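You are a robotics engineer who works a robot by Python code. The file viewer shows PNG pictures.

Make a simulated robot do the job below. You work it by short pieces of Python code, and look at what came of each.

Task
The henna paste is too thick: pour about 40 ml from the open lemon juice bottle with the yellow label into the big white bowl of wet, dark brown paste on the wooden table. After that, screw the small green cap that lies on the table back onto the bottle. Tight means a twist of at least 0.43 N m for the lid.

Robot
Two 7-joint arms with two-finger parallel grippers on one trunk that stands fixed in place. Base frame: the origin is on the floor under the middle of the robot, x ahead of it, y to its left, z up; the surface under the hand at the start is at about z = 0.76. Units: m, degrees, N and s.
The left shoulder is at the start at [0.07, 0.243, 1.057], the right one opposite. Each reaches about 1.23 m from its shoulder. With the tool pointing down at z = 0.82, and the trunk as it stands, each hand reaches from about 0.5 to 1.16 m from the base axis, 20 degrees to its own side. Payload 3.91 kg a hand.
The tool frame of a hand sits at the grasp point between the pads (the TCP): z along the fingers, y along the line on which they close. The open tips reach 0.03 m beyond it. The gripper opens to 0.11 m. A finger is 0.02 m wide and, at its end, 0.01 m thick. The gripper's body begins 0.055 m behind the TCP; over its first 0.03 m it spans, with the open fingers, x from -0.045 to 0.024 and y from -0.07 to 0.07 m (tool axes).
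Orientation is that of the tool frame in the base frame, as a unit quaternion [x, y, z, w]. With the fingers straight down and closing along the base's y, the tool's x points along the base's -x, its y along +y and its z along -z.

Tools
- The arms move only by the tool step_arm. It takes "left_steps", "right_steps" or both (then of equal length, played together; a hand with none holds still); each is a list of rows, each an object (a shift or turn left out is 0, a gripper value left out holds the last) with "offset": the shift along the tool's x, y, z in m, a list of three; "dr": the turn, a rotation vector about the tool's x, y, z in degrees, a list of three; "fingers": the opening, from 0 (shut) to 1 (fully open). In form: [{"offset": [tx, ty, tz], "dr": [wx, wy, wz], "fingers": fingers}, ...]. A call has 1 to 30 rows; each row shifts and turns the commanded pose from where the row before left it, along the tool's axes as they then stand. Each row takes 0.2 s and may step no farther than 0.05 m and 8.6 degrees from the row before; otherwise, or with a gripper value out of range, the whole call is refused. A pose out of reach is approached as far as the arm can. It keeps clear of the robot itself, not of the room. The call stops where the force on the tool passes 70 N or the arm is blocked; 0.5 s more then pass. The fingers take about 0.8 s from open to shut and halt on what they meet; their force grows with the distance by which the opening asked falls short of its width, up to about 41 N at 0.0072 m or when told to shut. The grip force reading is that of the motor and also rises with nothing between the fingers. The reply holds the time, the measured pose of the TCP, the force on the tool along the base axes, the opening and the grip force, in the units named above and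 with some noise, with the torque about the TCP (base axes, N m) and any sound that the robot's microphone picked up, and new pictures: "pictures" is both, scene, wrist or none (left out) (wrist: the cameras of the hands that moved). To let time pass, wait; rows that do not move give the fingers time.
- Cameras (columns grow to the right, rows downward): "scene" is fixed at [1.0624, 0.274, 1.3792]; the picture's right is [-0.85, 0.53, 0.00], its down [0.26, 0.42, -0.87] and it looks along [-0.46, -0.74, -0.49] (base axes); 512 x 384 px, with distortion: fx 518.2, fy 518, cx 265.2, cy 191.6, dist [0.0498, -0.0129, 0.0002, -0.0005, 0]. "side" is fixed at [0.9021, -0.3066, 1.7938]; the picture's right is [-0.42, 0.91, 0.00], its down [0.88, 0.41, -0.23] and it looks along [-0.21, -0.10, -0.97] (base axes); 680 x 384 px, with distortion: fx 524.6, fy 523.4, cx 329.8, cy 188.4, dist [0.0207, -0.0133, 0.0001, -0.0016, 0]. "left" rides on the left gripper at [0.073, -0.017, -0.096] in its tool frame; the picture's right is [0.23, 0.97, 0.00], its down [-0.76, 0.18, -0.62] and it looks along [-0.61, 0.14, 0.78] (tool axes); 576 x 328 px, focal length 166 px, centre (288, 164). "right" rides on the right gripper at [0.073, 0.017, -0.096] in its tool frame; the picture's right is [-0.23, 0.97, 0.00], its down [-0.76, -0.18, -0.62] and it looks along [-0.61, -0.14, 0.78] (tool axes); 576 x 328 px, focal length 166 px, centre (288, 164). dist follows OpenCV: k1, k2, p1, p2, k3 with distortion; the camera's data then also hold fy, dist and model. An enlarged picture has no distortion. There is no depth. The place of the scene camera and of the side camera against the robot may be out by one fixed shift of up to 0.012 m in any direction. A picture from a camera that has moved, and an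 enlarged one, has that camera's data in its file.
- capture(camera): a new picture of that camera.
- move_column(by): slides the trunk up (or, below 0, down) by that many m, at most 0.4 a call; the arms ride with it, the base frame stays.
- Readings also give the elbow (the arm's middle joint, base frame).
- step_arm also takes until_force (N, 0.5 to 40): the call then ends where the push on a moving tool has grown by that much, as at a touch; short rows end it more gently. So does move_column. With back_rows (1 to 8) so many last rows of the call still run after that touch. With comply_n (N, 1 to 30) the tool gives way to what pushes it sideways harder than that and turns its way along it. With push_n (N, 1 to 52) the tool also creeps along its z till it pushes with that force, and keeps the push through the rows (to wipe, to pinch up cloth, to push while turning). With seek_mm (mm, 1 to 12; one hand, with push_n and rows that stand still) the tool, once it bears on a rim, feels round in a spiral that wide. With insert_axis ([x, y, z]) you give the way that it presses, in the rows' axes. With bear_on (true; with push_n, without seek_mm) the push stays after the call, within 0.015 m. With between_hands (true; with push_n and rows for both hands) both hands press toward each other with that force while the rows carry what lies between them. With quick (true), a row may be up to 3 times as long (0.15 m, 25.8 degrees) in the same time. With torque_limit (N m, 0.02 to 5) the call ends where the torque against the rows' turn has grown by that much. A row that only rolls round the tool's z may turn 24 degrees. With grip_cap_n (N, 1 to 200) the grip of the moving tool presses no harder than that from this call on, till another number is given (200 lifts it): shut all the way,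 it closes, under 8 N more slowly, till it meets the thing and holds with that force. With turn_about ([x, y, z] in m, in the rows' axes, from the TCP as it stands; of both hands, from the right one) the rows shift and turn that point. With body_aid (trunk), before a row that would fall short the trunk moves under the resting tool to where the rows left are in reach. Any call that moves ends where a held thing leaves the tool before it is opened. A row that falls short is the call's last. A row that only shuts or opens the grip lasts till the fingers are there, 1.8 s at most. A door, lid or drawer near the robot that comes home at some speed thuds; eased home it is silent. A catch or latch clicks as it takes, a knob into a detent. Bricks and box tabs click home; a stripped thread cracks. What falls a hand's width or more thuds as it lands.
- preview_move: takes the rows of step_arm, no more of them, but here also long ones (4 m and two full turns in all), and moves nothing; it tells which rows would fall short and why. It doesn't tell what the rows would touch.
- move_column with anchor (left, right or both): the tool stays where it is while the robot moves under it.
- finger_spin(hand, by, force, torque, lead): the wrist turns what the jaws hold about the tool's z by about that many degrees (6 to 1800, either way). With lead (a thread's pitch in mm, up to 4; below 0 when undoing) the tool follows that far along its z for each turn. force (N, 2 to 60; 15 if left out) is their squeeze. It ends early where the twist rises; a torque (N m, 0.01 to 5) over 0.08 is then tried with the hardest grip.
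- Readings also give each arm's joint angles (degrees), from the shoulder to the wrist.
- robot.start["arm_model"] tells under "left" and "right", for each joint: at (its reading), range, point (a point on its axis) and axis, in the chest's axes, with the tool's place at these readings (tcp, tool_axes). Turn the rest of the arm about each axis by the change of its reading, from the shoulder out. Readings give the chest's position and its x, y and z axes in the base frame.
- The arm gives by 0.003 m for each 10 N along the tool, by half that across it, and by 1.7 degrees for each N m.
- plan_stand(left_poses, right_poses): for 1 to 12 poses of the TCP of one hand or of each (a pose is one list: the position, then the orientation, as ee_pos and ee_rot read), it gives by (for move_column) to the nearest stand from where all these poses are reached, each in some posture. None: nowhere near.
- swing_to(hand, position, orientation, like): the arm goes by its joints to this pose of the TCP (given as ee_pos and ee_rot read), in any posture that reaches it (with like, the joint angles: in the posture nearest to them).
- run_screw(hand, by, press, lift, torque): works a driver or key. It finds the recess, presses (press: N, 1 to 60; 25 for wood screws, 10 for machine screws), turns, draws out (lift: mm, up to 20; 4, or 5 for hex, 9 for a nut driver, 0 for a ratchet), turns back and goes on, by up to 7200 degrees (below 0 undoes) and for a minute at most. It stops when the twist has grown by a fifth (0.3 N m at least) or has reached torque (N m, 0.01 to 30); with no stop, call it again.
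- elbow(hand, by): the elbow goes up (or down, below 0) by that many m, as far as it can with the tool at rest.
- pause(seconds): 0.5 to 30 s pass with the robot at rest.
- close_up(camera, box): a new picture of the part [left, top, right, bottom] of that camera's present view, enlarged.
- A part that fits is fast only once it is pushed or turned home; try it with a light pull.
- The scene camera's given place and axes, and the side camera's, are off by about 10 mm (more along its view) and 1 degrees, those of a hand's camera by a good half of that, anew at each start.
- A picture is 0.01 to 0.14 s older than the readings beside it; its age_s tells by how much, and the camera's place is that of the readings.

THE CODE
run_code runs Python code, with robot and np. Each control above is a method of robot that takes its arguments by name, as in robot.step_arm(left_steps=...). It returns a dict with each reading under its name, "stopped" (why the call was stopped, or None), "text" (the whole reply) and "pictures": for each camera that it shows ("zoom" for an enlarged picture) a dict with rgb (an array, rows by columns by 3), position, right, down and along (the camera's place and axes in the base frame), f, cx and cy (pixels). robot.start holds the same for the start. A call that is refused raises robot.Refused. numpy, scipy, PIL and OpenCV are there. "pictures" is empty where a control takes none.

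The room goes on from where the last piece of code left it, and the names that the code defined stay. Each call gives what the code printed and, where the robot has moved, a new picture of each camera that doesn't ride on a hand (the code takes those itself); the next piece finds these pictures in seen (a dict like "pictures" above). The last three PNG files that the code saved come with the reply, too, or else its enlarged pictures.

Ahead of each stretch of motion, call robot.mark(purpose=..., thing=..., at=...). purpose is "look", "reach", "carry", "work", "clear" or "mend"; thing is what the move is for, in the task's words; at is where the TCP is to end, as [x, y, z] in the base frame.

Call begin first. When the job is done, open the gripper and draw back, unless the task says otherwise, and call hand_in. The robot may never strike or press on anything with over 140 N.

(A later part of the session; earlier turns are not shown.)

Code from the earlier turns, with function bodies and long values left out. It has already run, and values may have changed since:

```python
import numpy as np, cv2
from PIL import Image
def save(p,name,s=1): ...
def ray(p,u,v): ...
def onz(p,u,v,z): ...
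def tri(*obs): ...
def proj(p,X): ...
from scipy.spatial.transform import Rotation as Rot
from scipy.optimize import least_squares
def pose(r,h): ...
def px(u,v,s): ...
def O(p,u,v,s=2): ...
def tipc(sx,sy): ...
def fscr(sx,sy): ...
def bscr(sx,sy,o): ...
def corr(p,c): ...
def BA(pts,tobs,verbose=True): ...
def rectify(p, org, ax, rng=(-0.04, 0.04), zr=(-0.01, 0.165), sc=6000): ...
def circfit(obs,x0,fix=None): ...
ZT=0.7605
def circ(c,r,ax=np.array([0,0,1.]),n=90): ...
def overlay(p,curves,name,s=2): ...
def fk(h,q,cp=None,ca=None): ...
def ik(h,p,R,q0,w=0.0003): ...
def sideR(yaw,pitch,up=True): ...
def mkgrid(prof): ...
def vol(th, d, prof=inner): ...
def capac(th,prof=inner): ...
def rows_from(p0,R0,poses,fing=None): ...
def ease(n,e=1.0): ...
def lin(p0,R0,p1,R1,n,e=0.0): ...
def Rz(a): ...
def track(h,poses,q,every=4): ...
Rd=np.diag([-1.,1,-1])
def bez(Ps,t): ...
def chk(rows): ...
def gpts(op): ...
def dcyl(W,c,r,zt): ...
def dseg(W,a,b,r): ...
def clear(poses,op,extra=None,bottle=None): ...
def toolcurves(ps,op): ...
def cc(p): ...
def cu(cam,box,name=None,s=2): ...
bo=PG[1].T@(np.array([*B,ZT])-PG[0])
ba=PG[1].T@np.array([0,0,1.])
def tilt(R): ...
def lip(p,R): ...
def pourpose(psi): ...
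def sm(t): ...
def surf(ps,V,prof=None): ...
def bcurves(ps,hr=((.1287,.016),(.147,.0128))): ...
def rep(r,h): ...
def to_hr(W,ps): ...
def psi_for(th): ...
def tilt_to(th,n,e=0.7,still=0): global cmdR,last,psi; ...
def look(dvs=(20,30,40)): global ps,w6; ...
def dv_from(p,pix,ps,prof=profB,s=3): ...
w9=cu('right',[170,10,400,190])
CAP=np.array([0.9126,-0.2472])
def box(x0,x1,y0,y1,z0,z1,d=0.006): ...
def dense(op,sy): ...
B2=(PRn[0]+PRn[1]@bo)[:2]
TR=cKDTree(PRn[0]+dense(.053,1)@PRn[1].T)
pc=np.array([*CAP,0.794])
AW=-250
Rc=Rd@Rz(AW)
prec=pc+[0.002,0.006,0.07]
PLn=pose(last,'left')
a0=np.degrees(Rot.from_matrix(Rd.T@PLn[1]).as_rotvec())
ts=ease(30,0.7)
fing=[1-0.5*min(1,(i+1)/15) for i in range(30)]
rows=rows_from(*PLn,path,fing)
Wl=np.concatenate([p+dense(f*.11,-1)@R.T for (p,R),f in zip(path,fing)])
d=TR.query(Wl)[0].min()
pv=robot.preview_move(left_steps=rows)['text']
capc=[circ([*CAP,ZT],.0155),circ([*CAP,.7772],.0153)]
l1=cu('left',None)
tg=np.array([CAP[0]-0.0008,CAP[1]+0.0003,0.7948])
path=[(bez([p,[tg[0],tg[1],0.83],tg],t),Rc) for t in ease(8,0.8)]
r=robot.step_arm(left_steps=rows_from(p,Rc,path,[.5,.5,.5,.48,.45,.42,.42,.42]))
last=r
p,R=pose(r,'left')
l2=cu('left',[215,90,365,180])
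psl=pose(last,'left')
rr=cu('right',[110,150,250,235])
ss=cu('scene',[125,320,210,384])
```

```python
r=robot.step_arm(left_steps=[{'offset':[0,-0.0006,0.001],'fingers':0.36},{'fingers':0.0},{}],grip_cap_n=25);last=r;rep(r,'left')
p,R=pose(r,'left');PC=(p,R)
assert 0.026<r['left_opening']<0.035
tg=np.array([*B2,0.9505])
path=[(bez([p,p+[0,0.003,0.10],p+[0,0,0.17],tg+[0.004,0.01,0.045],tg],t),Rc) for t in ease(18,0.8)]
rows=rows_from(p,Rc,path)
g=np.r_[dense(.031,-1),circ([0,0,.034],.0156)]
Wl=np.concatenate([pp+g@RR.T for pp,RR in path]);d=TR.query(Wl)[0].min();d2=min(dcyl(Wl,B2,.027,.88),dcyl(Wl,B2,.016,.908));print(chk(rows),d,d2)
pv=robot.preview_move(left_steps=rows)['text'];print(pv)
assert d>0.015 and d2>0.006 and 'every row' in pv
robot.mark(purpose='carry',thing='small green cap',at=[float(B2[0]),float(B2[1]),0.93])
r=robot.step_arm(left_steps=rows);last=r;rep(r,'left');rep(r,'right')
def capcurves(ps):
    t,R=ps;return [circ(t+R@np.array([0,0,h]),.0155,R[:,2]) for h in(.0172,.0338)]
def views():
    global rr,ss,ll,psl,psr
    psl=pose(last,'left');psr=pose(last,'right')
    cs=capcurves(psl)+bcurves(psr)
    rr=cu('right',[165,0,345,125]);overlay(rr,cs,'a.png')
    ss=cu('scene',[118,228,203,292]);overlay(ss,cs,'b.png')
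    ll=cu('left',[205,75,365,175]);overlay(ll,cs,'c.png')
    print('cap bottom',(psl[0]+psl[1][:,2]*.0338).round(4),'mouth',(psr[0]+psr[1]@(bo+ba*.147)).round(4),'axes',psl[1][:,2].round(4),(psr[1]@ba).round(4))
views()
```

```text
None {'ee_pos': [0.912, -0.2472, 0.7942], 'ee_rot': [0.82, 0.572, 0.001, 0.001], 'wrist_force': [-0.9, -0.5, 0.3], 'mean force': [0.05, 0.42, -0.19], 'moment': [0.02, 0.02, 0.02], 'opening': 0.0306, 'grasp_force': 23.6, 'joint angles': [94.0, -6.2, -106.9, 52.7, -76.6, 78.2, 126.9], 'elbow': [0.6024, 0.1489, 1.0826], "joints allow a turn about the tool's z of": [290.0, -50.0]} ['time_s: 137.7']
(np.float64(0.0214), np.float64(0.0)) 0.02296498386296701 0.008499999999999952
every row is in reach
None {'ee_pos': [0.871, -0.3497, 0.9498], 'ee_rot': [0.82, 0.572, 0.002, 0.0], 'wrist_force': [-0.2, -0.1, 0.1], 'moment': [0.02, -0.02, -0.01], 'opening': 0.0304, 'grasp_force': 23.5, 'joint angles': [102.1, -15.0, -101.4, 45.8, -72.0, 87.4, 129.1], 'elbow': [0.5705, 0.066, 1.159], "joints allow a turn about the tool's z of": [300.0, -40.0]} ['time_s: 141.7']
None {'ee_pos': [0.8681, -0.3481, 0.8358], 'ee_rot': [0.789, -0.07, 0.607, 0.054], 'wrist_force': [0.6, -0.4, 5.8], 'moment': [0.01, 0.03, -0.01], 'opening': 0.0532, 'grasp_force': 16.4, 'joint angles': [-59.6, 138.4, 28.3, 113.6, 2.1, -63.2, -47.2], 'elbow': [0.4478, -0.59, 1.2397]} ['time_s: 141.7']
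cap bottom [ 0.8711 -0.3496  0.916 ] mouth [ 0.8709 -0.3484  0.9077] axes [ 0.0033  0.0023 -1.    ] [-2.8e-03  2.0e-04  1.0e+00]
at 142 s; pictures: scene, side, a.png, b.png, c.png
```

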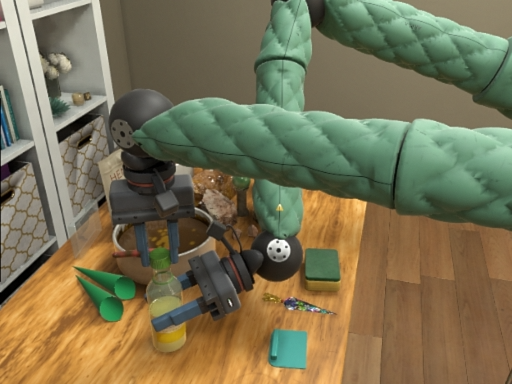

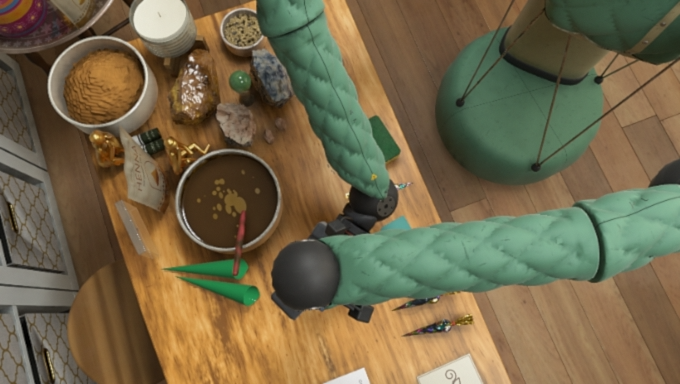

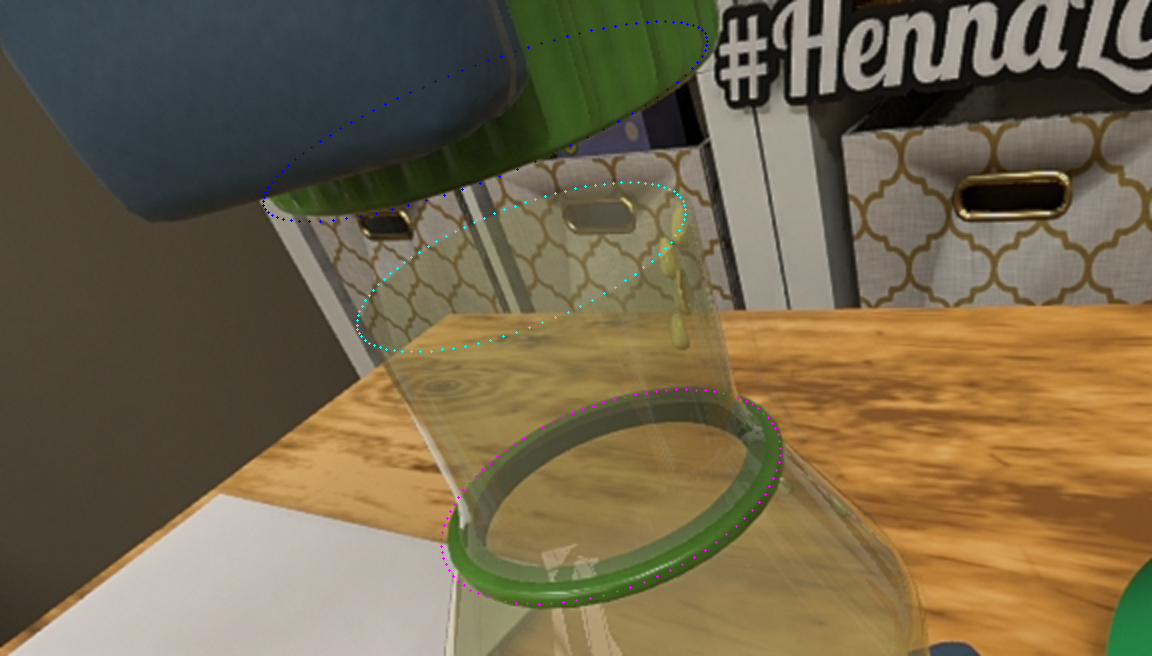

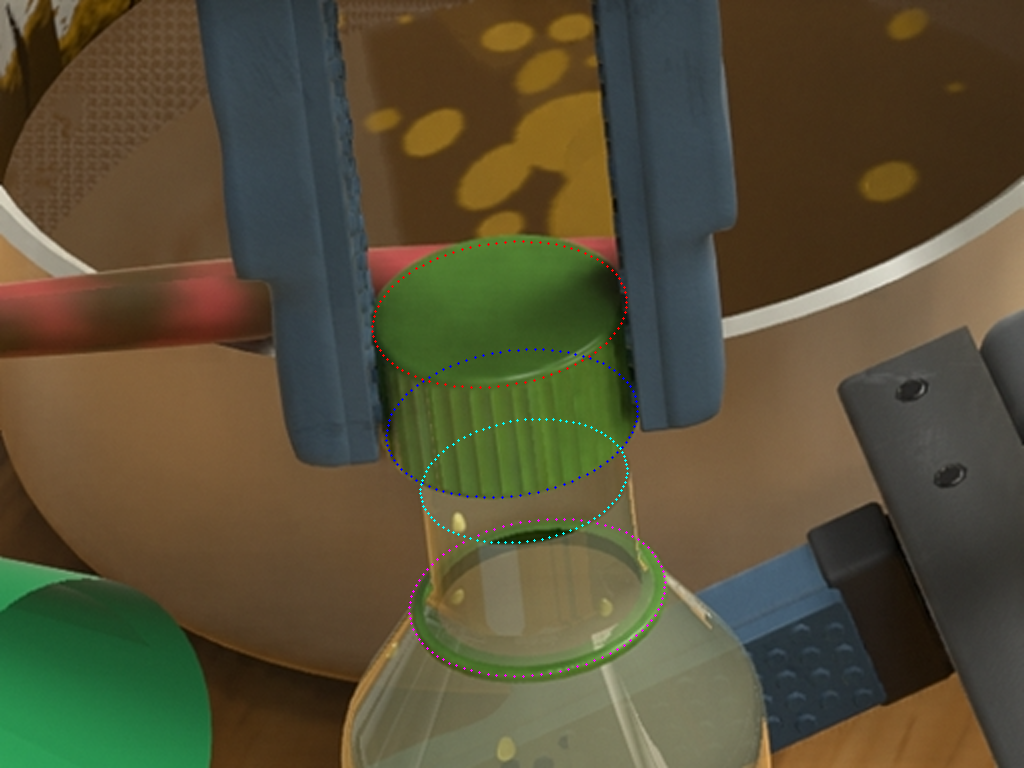

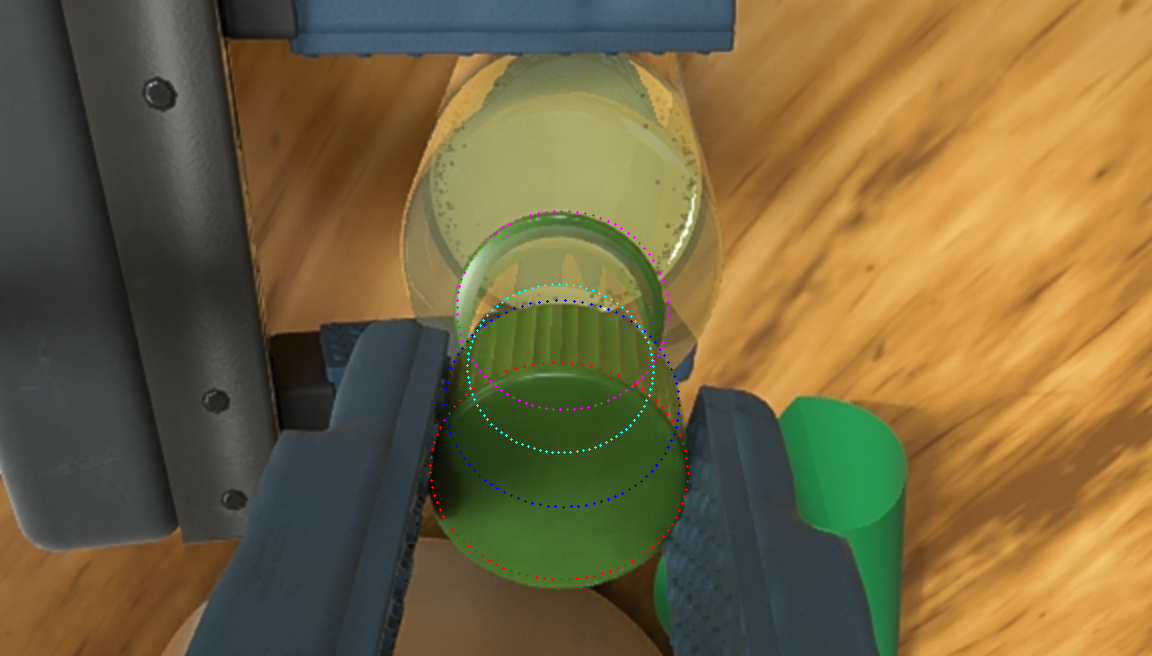

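```python
p,R=pose(last,'left');tg=p+[-0.0005,0.0014,-0.0075]
rows=rows_from(p,R,lin(p,R,tg,R,4,0.5))
r=robot.step_arm(left_steps=rows,right_steps=[{'fingers':0.0}]+[{}]*3,grip_cap_n=34);last=r;rep(r,'left');rep(r,'right')
views()
```

```text
None {'ee_pos': [0.87, -0.3466, 0.9426], 'ee_rot': [0.82, 0.572, 0.001, 0.0], 'wrist_force': [0.1, -0.2, 0.4], 'moment': [0.02, 0.0, 0.01], 'opening': 0.0303, 'grasp_force': 32.3, 'joint angles': [101.7, -14.7, -101.6, 46.4, -72.2, 87.0, 129.4], 'elbow': [0.5739, 0.0694, 1.1562], "joints allow a turn about the tool's z of": [300.0, -40.0]} ['time_s: 142.8']
None {'ee_pos': [0.8682, -0.3482, 0.8357], 'ee_rot': [0.79, -0.07, 0.607, 0.054], 'wrist_force': [-0.2, -0.4, 6.3], 'moment': [0.0, 0.06, -0.01], 'opening': 0.0528, 'grasp_force': 33.0, 'joint angles': [-59.5, 138.4, 28.3, 113.5, 2.2, -63.0, -47.2], 'elbow': [0.4478, -0.59, 1.2397], "joints allow a turn about the tool's z of": [220.0, -130.0]} ['time_s: 142.8']
cap bottom [ 0.8701 -0.3466  0.9088] mouth [ 0.8711 -0.3485  0.9076] axes [ 0.0016  0.0011 -1.    ] [-1.6e-03  1.0e-04  1.0e+00]
at 143 s; pictures: scene, side, a.png, b.png, c.png
```

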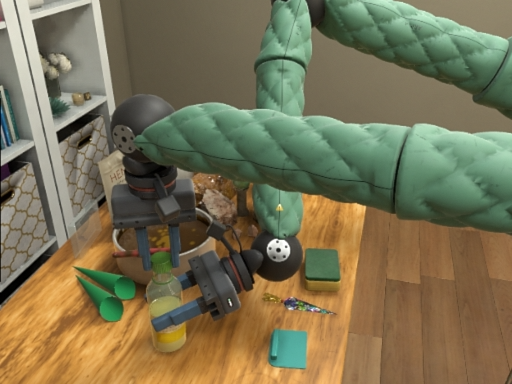

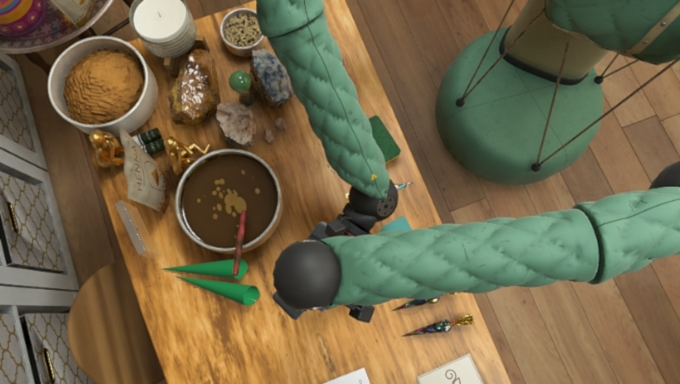

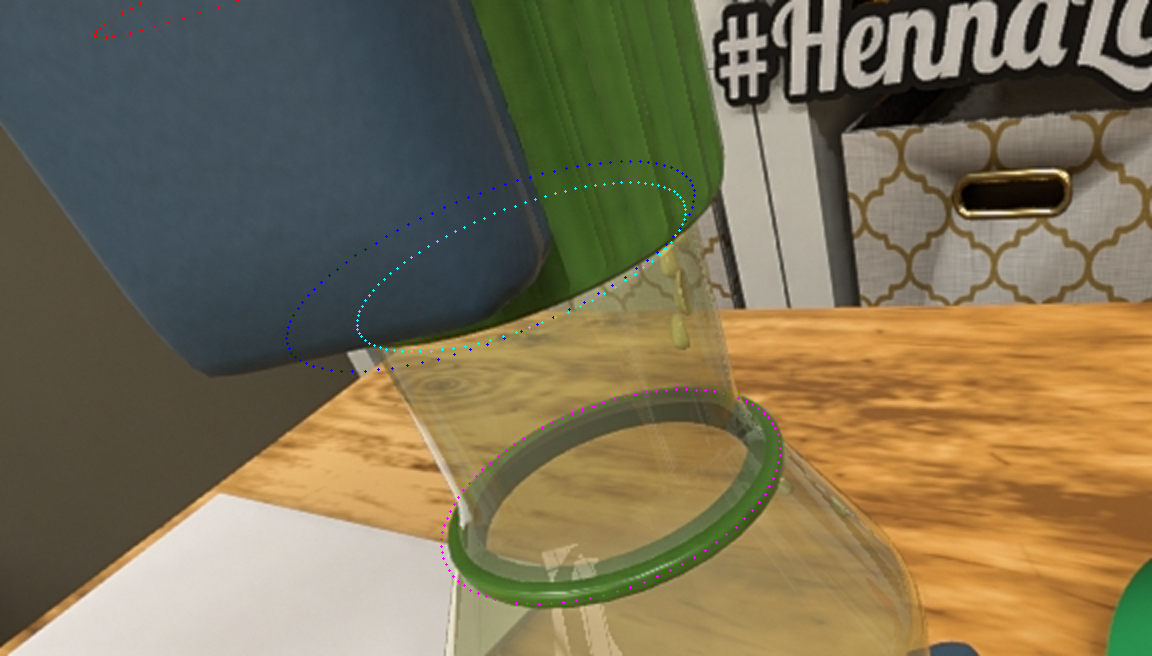

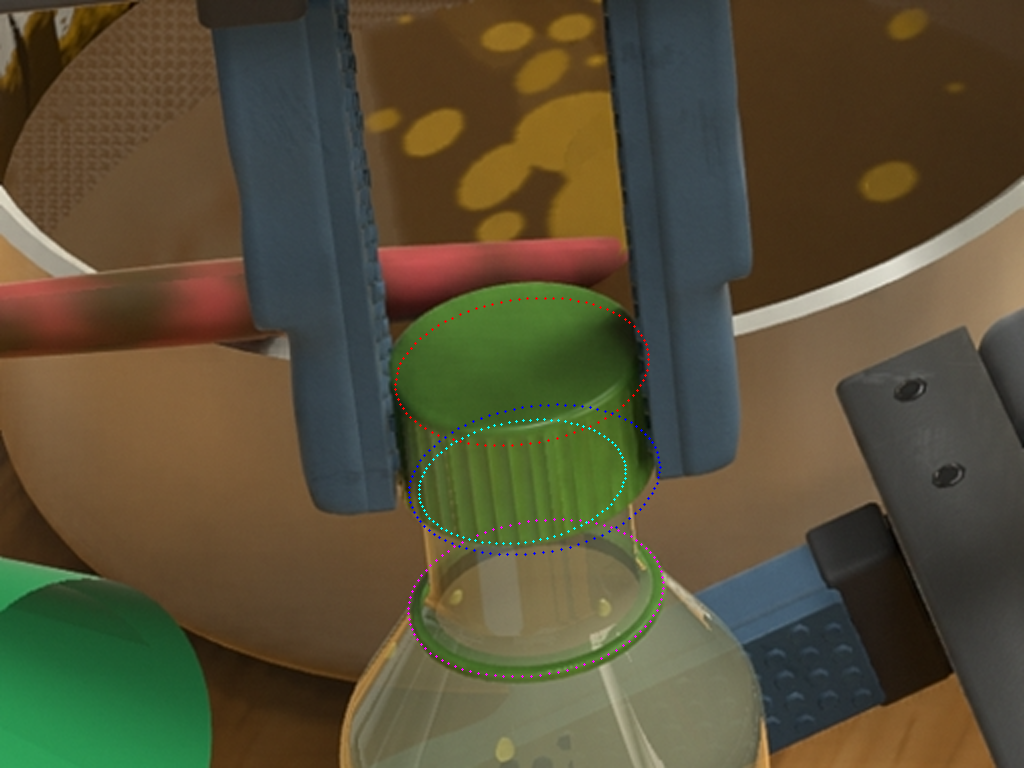

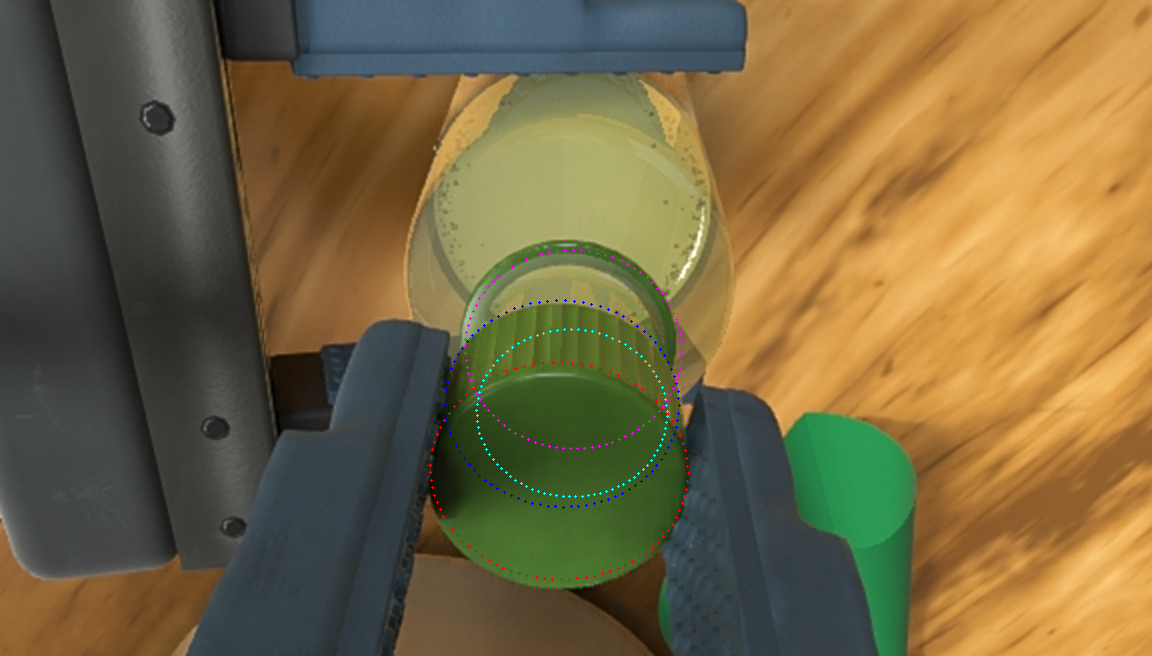

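```python
p,R=pose(last,'left')
poses=[(p+[0.0007,-0.0002,-0.0008],R)]+[(p+[0.0007,-0.0002,-0.0008-0.0012*i],R) for i in range(1,15)]
r=robot.step_arm(left_steps=rows_from(p,R,poses),until_force=3);last=r;rep(r,'left');rep(r,'right')
views()
```

```text
stopped in row 12 (left hand): the force on the tool changed by as much as was asked; the commanded pose now lies on the row's line, as far along as the tool got {'ee_pos': [0.8713, -0.347, 0.9285], 'ee_rot': [0.82, 0.572, 0.0, 0.001], 'wrist_force': [-0.3, -2.0, 0.3], 'moment': [-0.09, 0.04, 0.0], 'opening': 0.0303, 'grasp_force': 32.3, 'joint angles': [101.0, -14.6, -101.9, 46.6, -72.5, 86.3, 129.4], 'elbow': [0.576, 0.0709, 1.1485], "joints allow a turn about the tool's z of": [300.0, -40.0]} ['time_s: 145.8', "stopped in row 12 (left hand): the force on the tool changed by as much as was asked; the commanded pose now lies on the row's line, as far along as the tool got"]
stopped in row 12 (left hand): the force on the tool changed by as much as was asked; the commanded pose now lies on the row's line, as far along as the tool got {'ee_pos': [0.8684, -0.3481, 0.8358], 'ee_rot': [0.789, -0.069, 0.608, 0.054], 'wrist_force': [-0.1, 1.9, 1.1], 'moment': [-0.07, -0.03, 0.01], 'opening': 0.0528, 'grasp_force': 31.4, 'joint angles': [-59.5, 138.4, 28.3, 113.6, 2.2, -63.1, -47.2], 'elbow': [0.4478, -0.59, 1.2397]} ['time_s: 145.8', "stopped in row 12 (left hand): the force on the tool changed by as much as was asked; the commanded pose now lies on the row's line, as far along as the tool got"]
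cap bottom [ 0.8713 -0.3471  0.8947] mouth [ 0.8711 -0.3483  0.9077] axes [ 0.0011 -0.0016 -1.    ] [-0.0043  0.0016  1.    ]
at 146 s; pictures: scene, side, a.png, b.png, c.png
```

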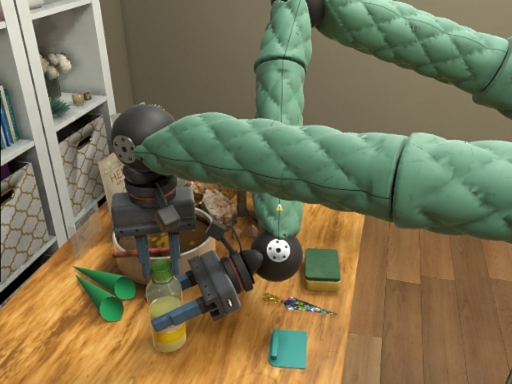

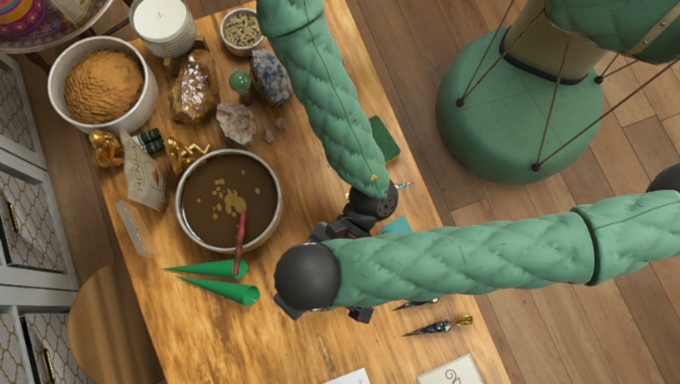

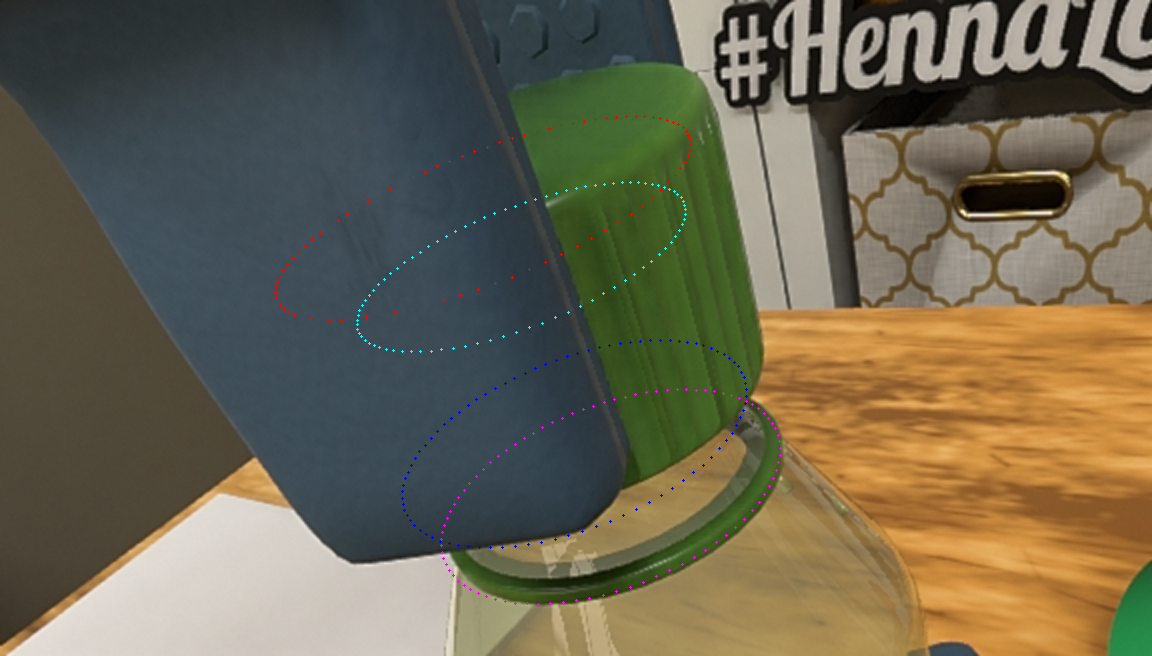

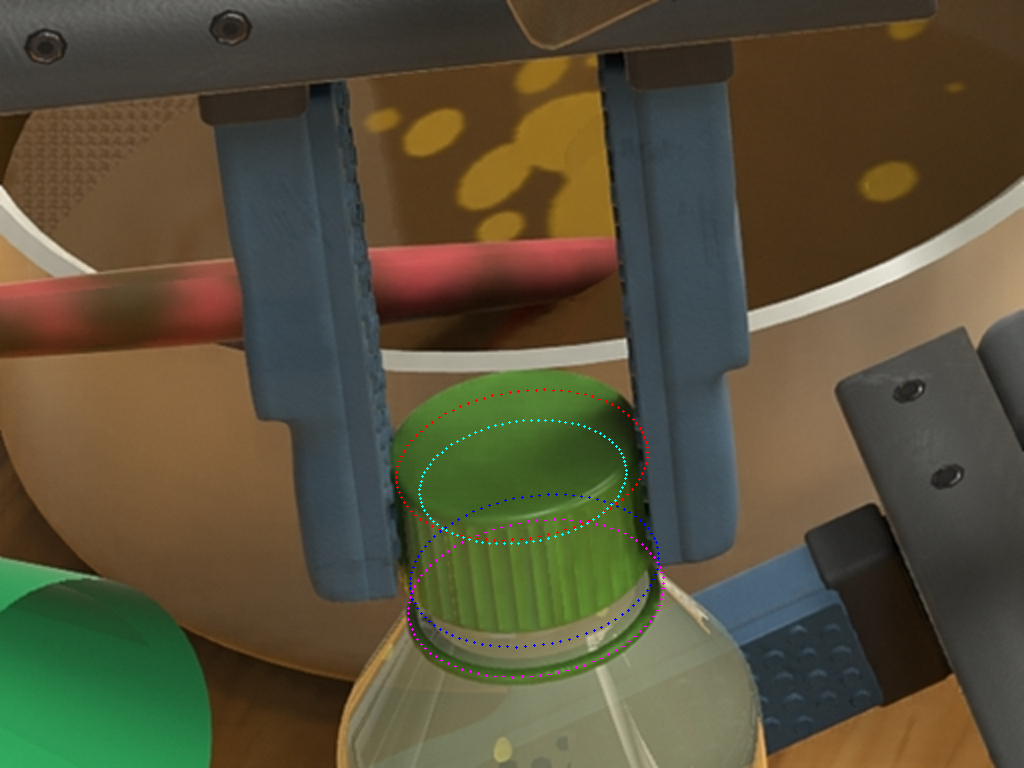

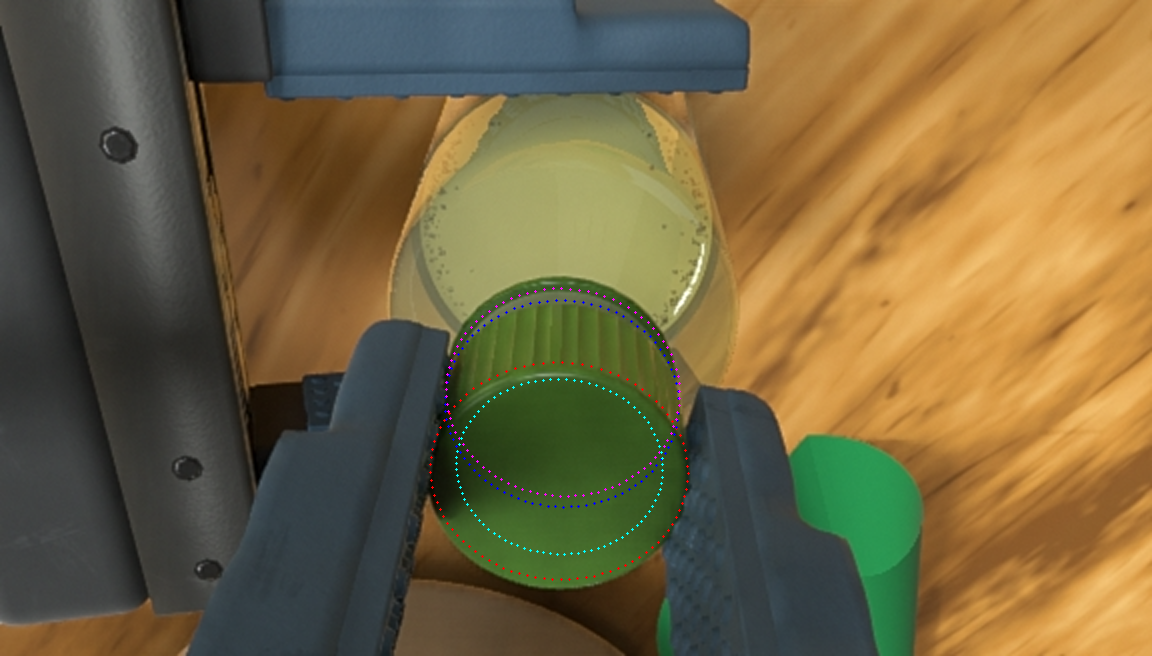

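```python
p,R=pose(last,'left');PS0=(p,R)
robot.mark(purpose='work',thing='screw the small green cap onto the bottle',at=[float(p[0]),float(p[1]),float(p[2]-0.003)])
rows=[{'offset':[float(v) for v in R.T@np.array([0,-0.0004,0])],'dr':[0,0,3]},{'dr':[0,0,6]}]+[{'dr':[0,0,10]} for i in range(28)]
r=robot.step_arm(left_steps=rows,push_n=5,torque_limit=0.25,grip_cap_n=24);last=r;rep(r,'left');rep(r,'right')
views()
```

```text
stopped in row 28 (left hand): the torque grew by the amount asked; the commanded pose is now the measured one {'ee_pos': [0.8705, -0.3476, 0.9272], 'ee_rot': [0.032, 0.999, 0.002, -0.002], 'wrist_force': [1.3, -0.4, 0.9], 'moment': [0.04, -0.05, -0.49], 'opening': 0.0305, 'grasp_force': 24.8, 'joint angles': [96.4, -14.3, -92.5, 46.3, -83.1, 91.0, -123.2], 'elbow': [0.5833, 0.0707, 1.1163], "joints allow a turn about the tool's z of": [40.0, -300.0]} ['time_s: 151.8', 'stopped in row 28 (left hand): the torque grew by the amount asked; the commanded pose is now the measured one']
stopped in row 28 (left hand): the torque grew by the amount asked; the commanded pose is now the measured one {'ee_pos': [0.8687, -0.3486, 0.8357], 'ee_rot': [0.79, -0.068, 0.608, 0.052], 'wrist_force': [0.4, 0.4, -0.7], 'moment': [0.01, -0.08, 0.52], 'opening': 0.0528, 'grasp_force': 32.2, 'joint angles': [-59.4, 138.3, 28.3, 113.6, 1.8, -62.8, -47.1], 'elbow': [0.4437, -0.5895, 1.2391]} ['time_s: 151.8', 'stopped in row 28 (left hand): the torque grew by the amount asked; the commanded pose is now the measured one']
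cap bottom [ 0.8704 -0.3475  0.8934] mouth [ 0.8715 -0.3489  0.9076] axes [-0.0039  0.0041 -1.    ] [-3.2e-03 -5.0e-04  1.0e+00]
at 152 s; pictures: scene, side, a.png, b.png, c.png
```

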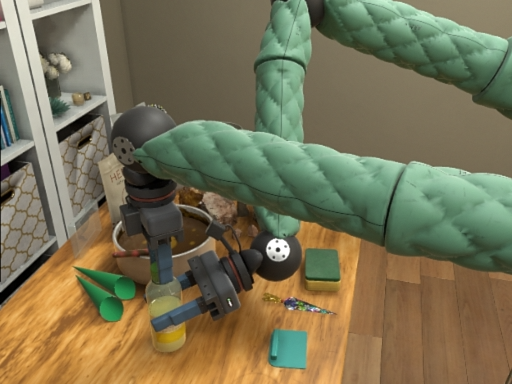

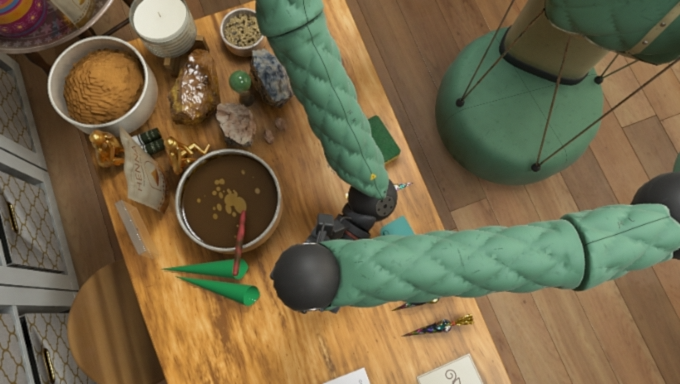

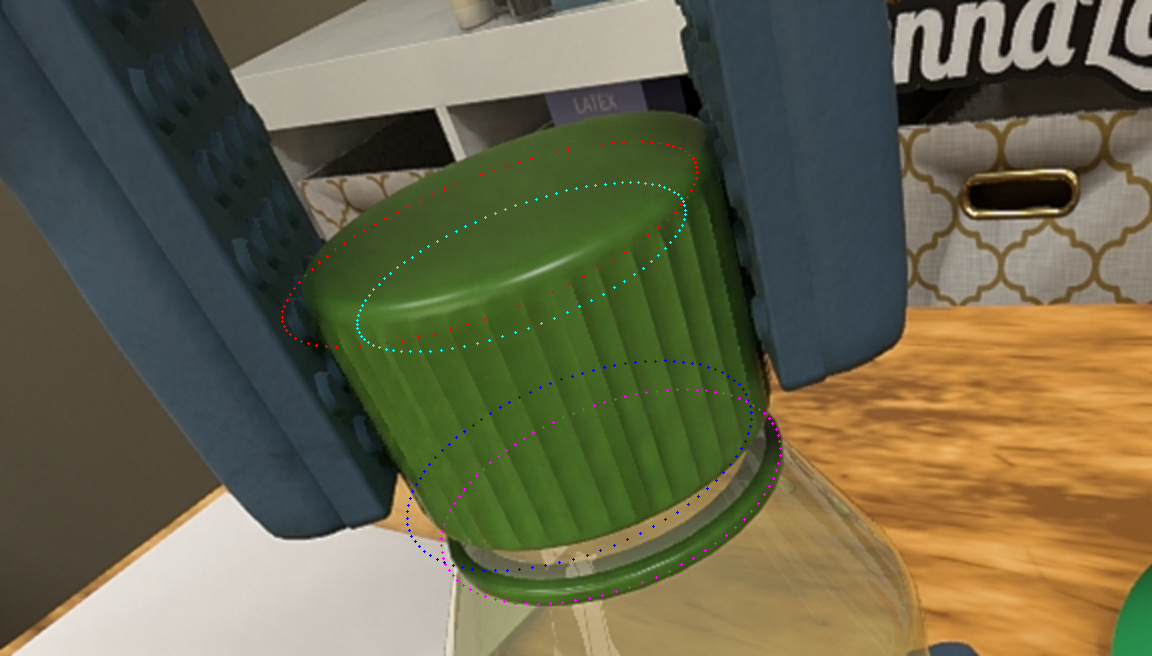

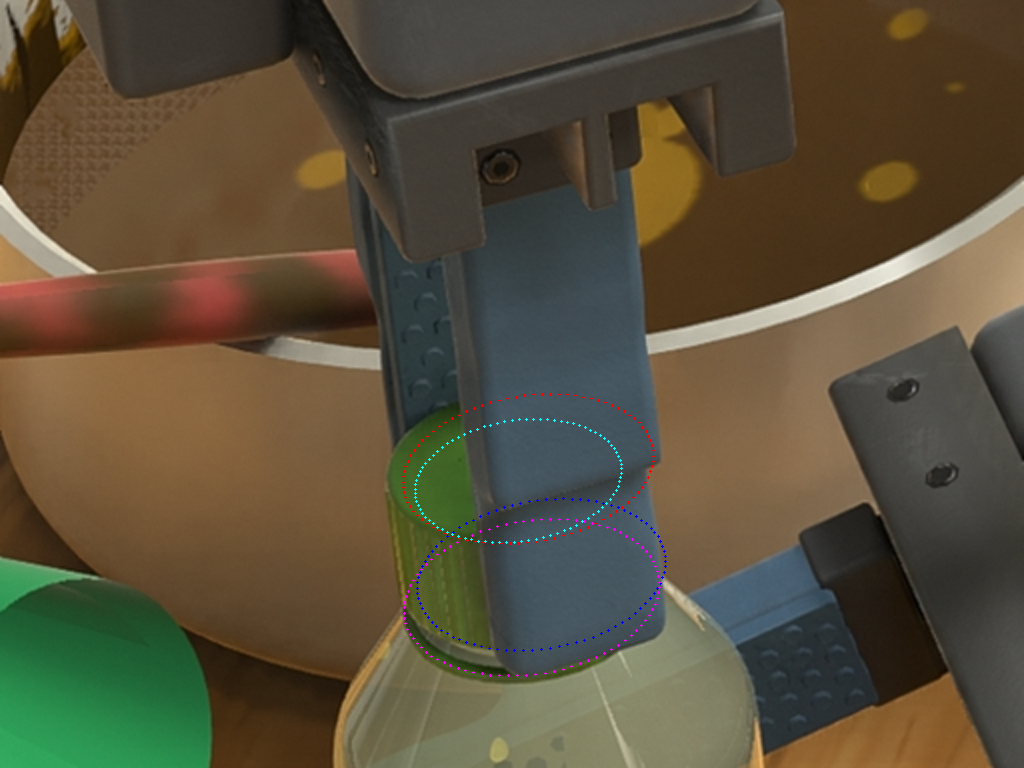

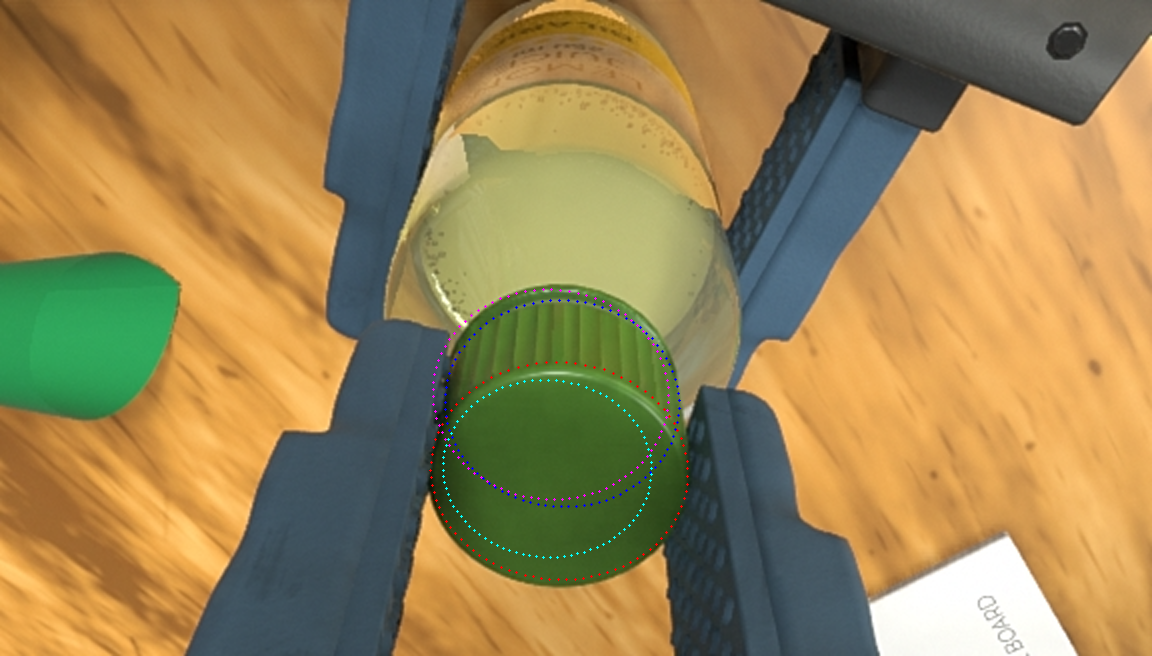

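```python
def az(r): R=pose(r,'left')[1];return np.degrees(np.arctan2(R[1,0],R[0,0]))
print(az(last))
r=robot.step_arm(left_steps=[{'dr':[0,0,1.0],'fingers':0.0} for i in range(4)],grip_cap_n=38);last=r
print(az(r),r['left_moment'],r['right_moment'],r['left_wrist_force'],r['left_grasp_force']);rep(r,'left')
```

```text
176.33111201947924
173.57669070816428 [-0.06, 0.06, 0.45] [-0.03, 0.04, -0.47] [-0.8, -1.8, -0.4] 39.9
None {'ee_pos': [0.8704, -0.348, 0.9273], 'ee_rot': [0.056, 0.998, 0.0, -0.003], 'wrist_force': [-0.8, -1.8, -0.4], 'moment': [-0.06, 0.06, 0.45], 'opening': 0.03, 'grasp_force': 39.9, 'joint angles': [96.3, -14.4, -92.4, 46.0, -83.0, 91.2, -126.0], 'elbow': [0.5806, 0.0713, 1.109], "joints allow a turn about the tool's z of": [40.0, -300.0]} ['time_s: 153.0']
at 153 s; pictures: scene, side
```

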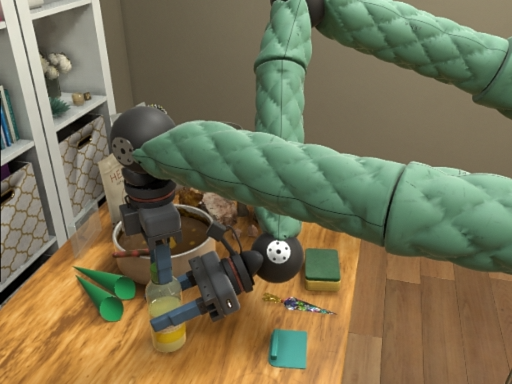

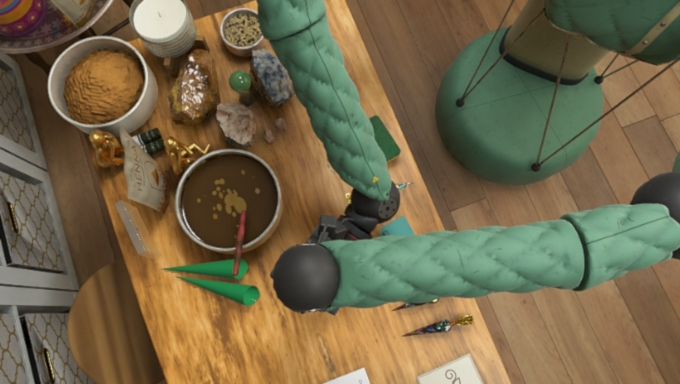

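```python
for i in range(6):
    r=robot.step_arm(left_steps=[{'dr':[0,0,0.8]},{'dr':[0,0,0.8]}]);last=r
    m=(r['left_moment'][2]-r['right_moment'][2])/2
    print(round(az(r),1),m,r['left_wrist_force'],r['stopped'],[l for l in r['text'].split('\n') if not l.startswith(('left','right','chest','trunk'))])
    if m>=0.58: break
views()
```

```text
171.9 0.56 [0.5, -0.9, -0.3] None ['time_s: 153.6']
169.9 0.58 [-0.3, 0.2, -1.0] None ['time_s: 154.5']
cap bottom [ 0.8704 -0.3479  0.8935] mouth [ 0.8705 -0.3479  0.9079] axes [-4.e-03  4.e-04 -1.e+00] [-0.001   0.0019  1.    ]
at 154 s; pictures: scene, side, a.png, b.png, c.png
```

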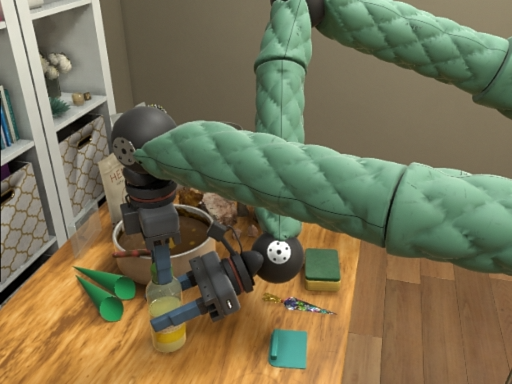

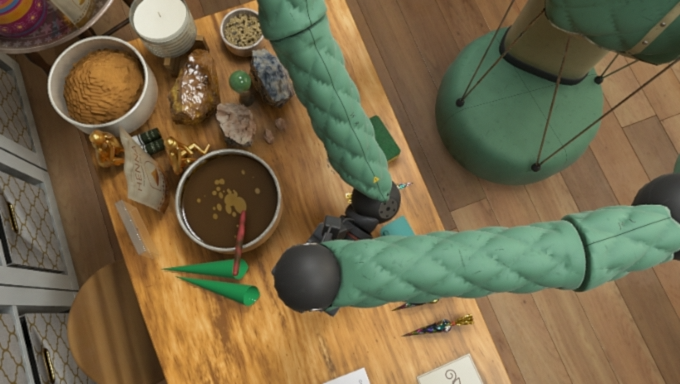

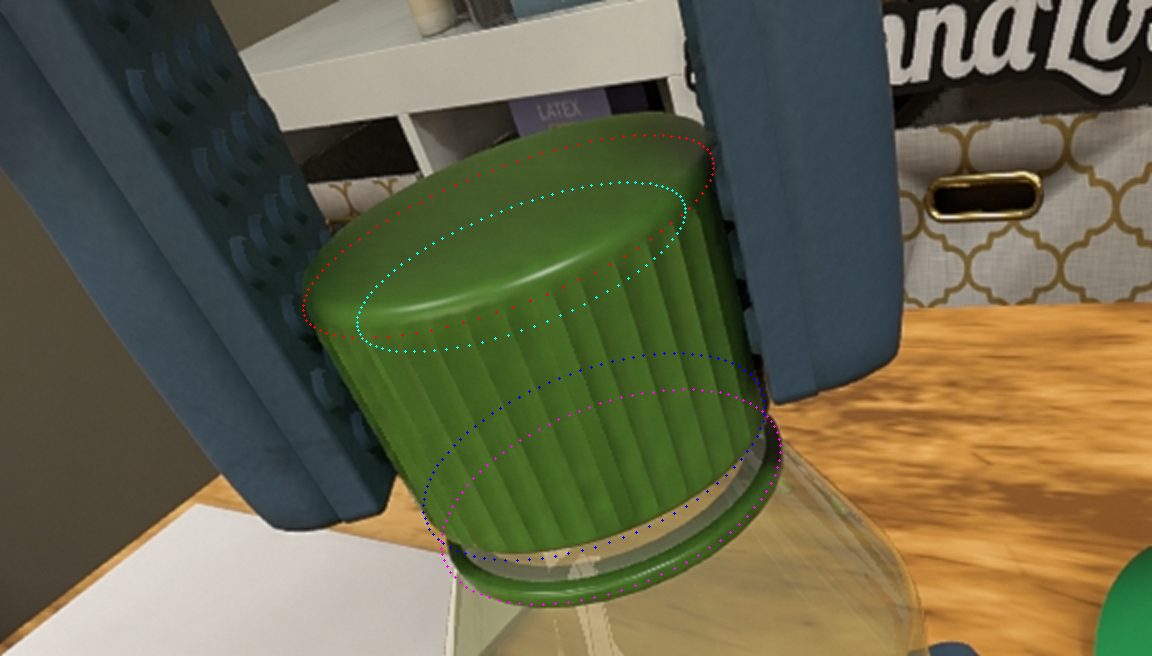

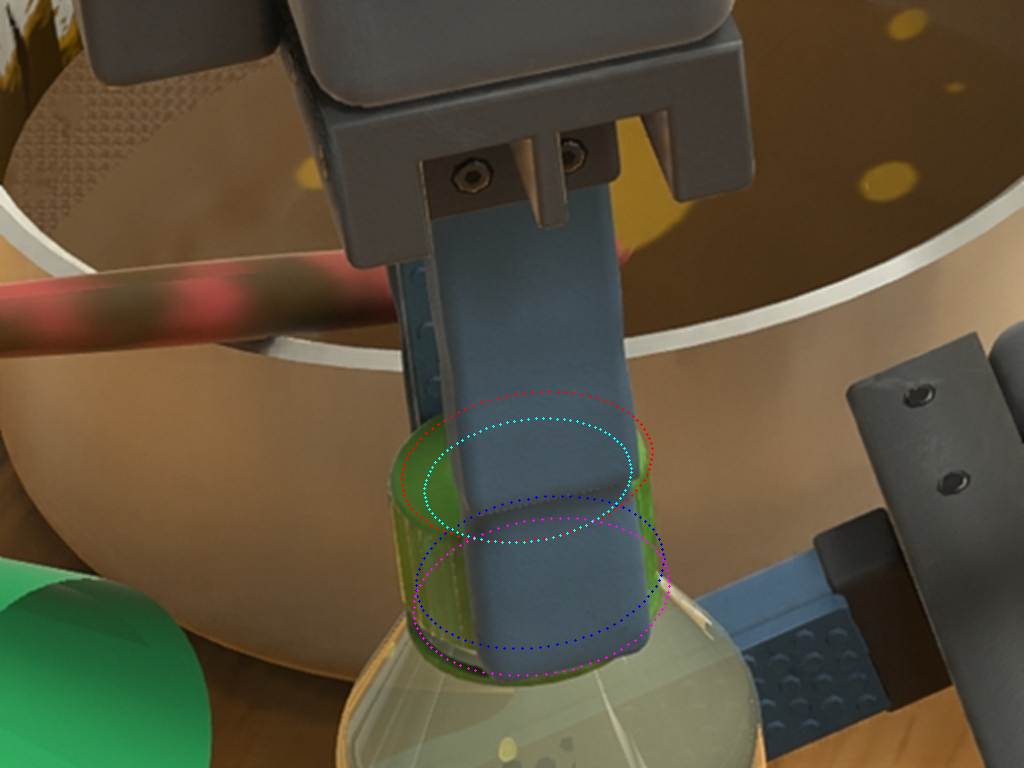

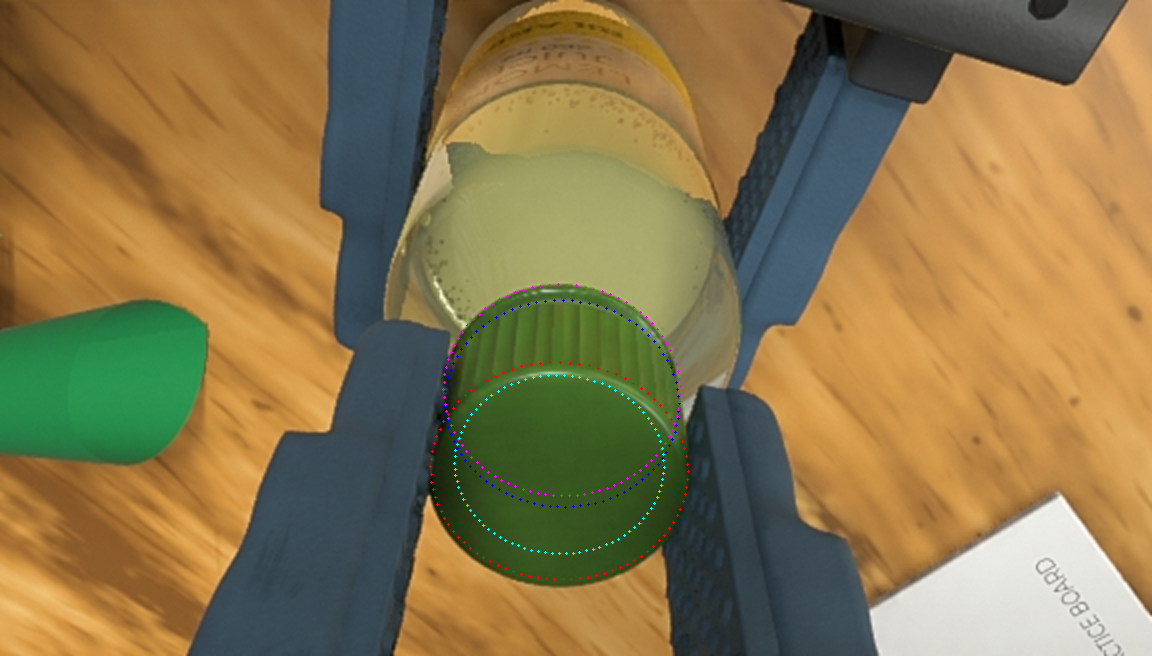

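```python
w10=cu('right',[170,10,400,190])
Image.fromarray(np.hstack([w9['rgb'][:,140:420],w10['rgb'][:,140:420]]).astype(np.uint8)).resize((1680,984),Image.LANCZOS).save('a.png')
r=robot.step_arm(left_steps=[{'offset':[0,0,-0.001]},{'offset':[0,0,-0.001]},{},{},{}]);last=r;rep(r,'left');rep(r,'right')
rr2=cu('right',[165,0,345,125],'b.png')
```

```text
None {'ee_pos': [0.8712, -0.3475, 0.9276], 'ee_rot': [0.088, 0.996, 0.001, -0.002], 'wrist_force': [1.9, -0.4, -4.7], 'mean force': [0.68, -1.09, -4.97], 'moment': [-0.08, -0.14, 0.58], 'opening': 0.03, 'grasp_force': 40.3, 'joint angles': [96.4, -14.2, -92.3, 46.5, -83.2, 91.1, -129.5], 'elbow': [0.5825, 0.0747, 1.1116], "joints allow a turn about the tool's z of": [40.0, -300.0]} ['time_s: 155.6']
None {'ee_pos': [0.8689, -0.3473, 0.837], 'ee_rot': [0.789, -0.081, 0.606, 0.062], 'wrist_force': [-0.6, 1.2, 3.3], 'mean force': [-0.73, 1.03, 2.93], 'moment': [-0.01, 0.07, -0.56], 'opening': 0.0528, 'grasp_force': 32.0, 'joint angles': [-59.5, 138.9, 28.5, 113.6, 3.9, -64.4, -47.3], 'elbow': [0.4464, -0.5828, 1.2405]} ['time_s: 155.6']
at 156 s; pictures: scene, side, a.png, b.png
```

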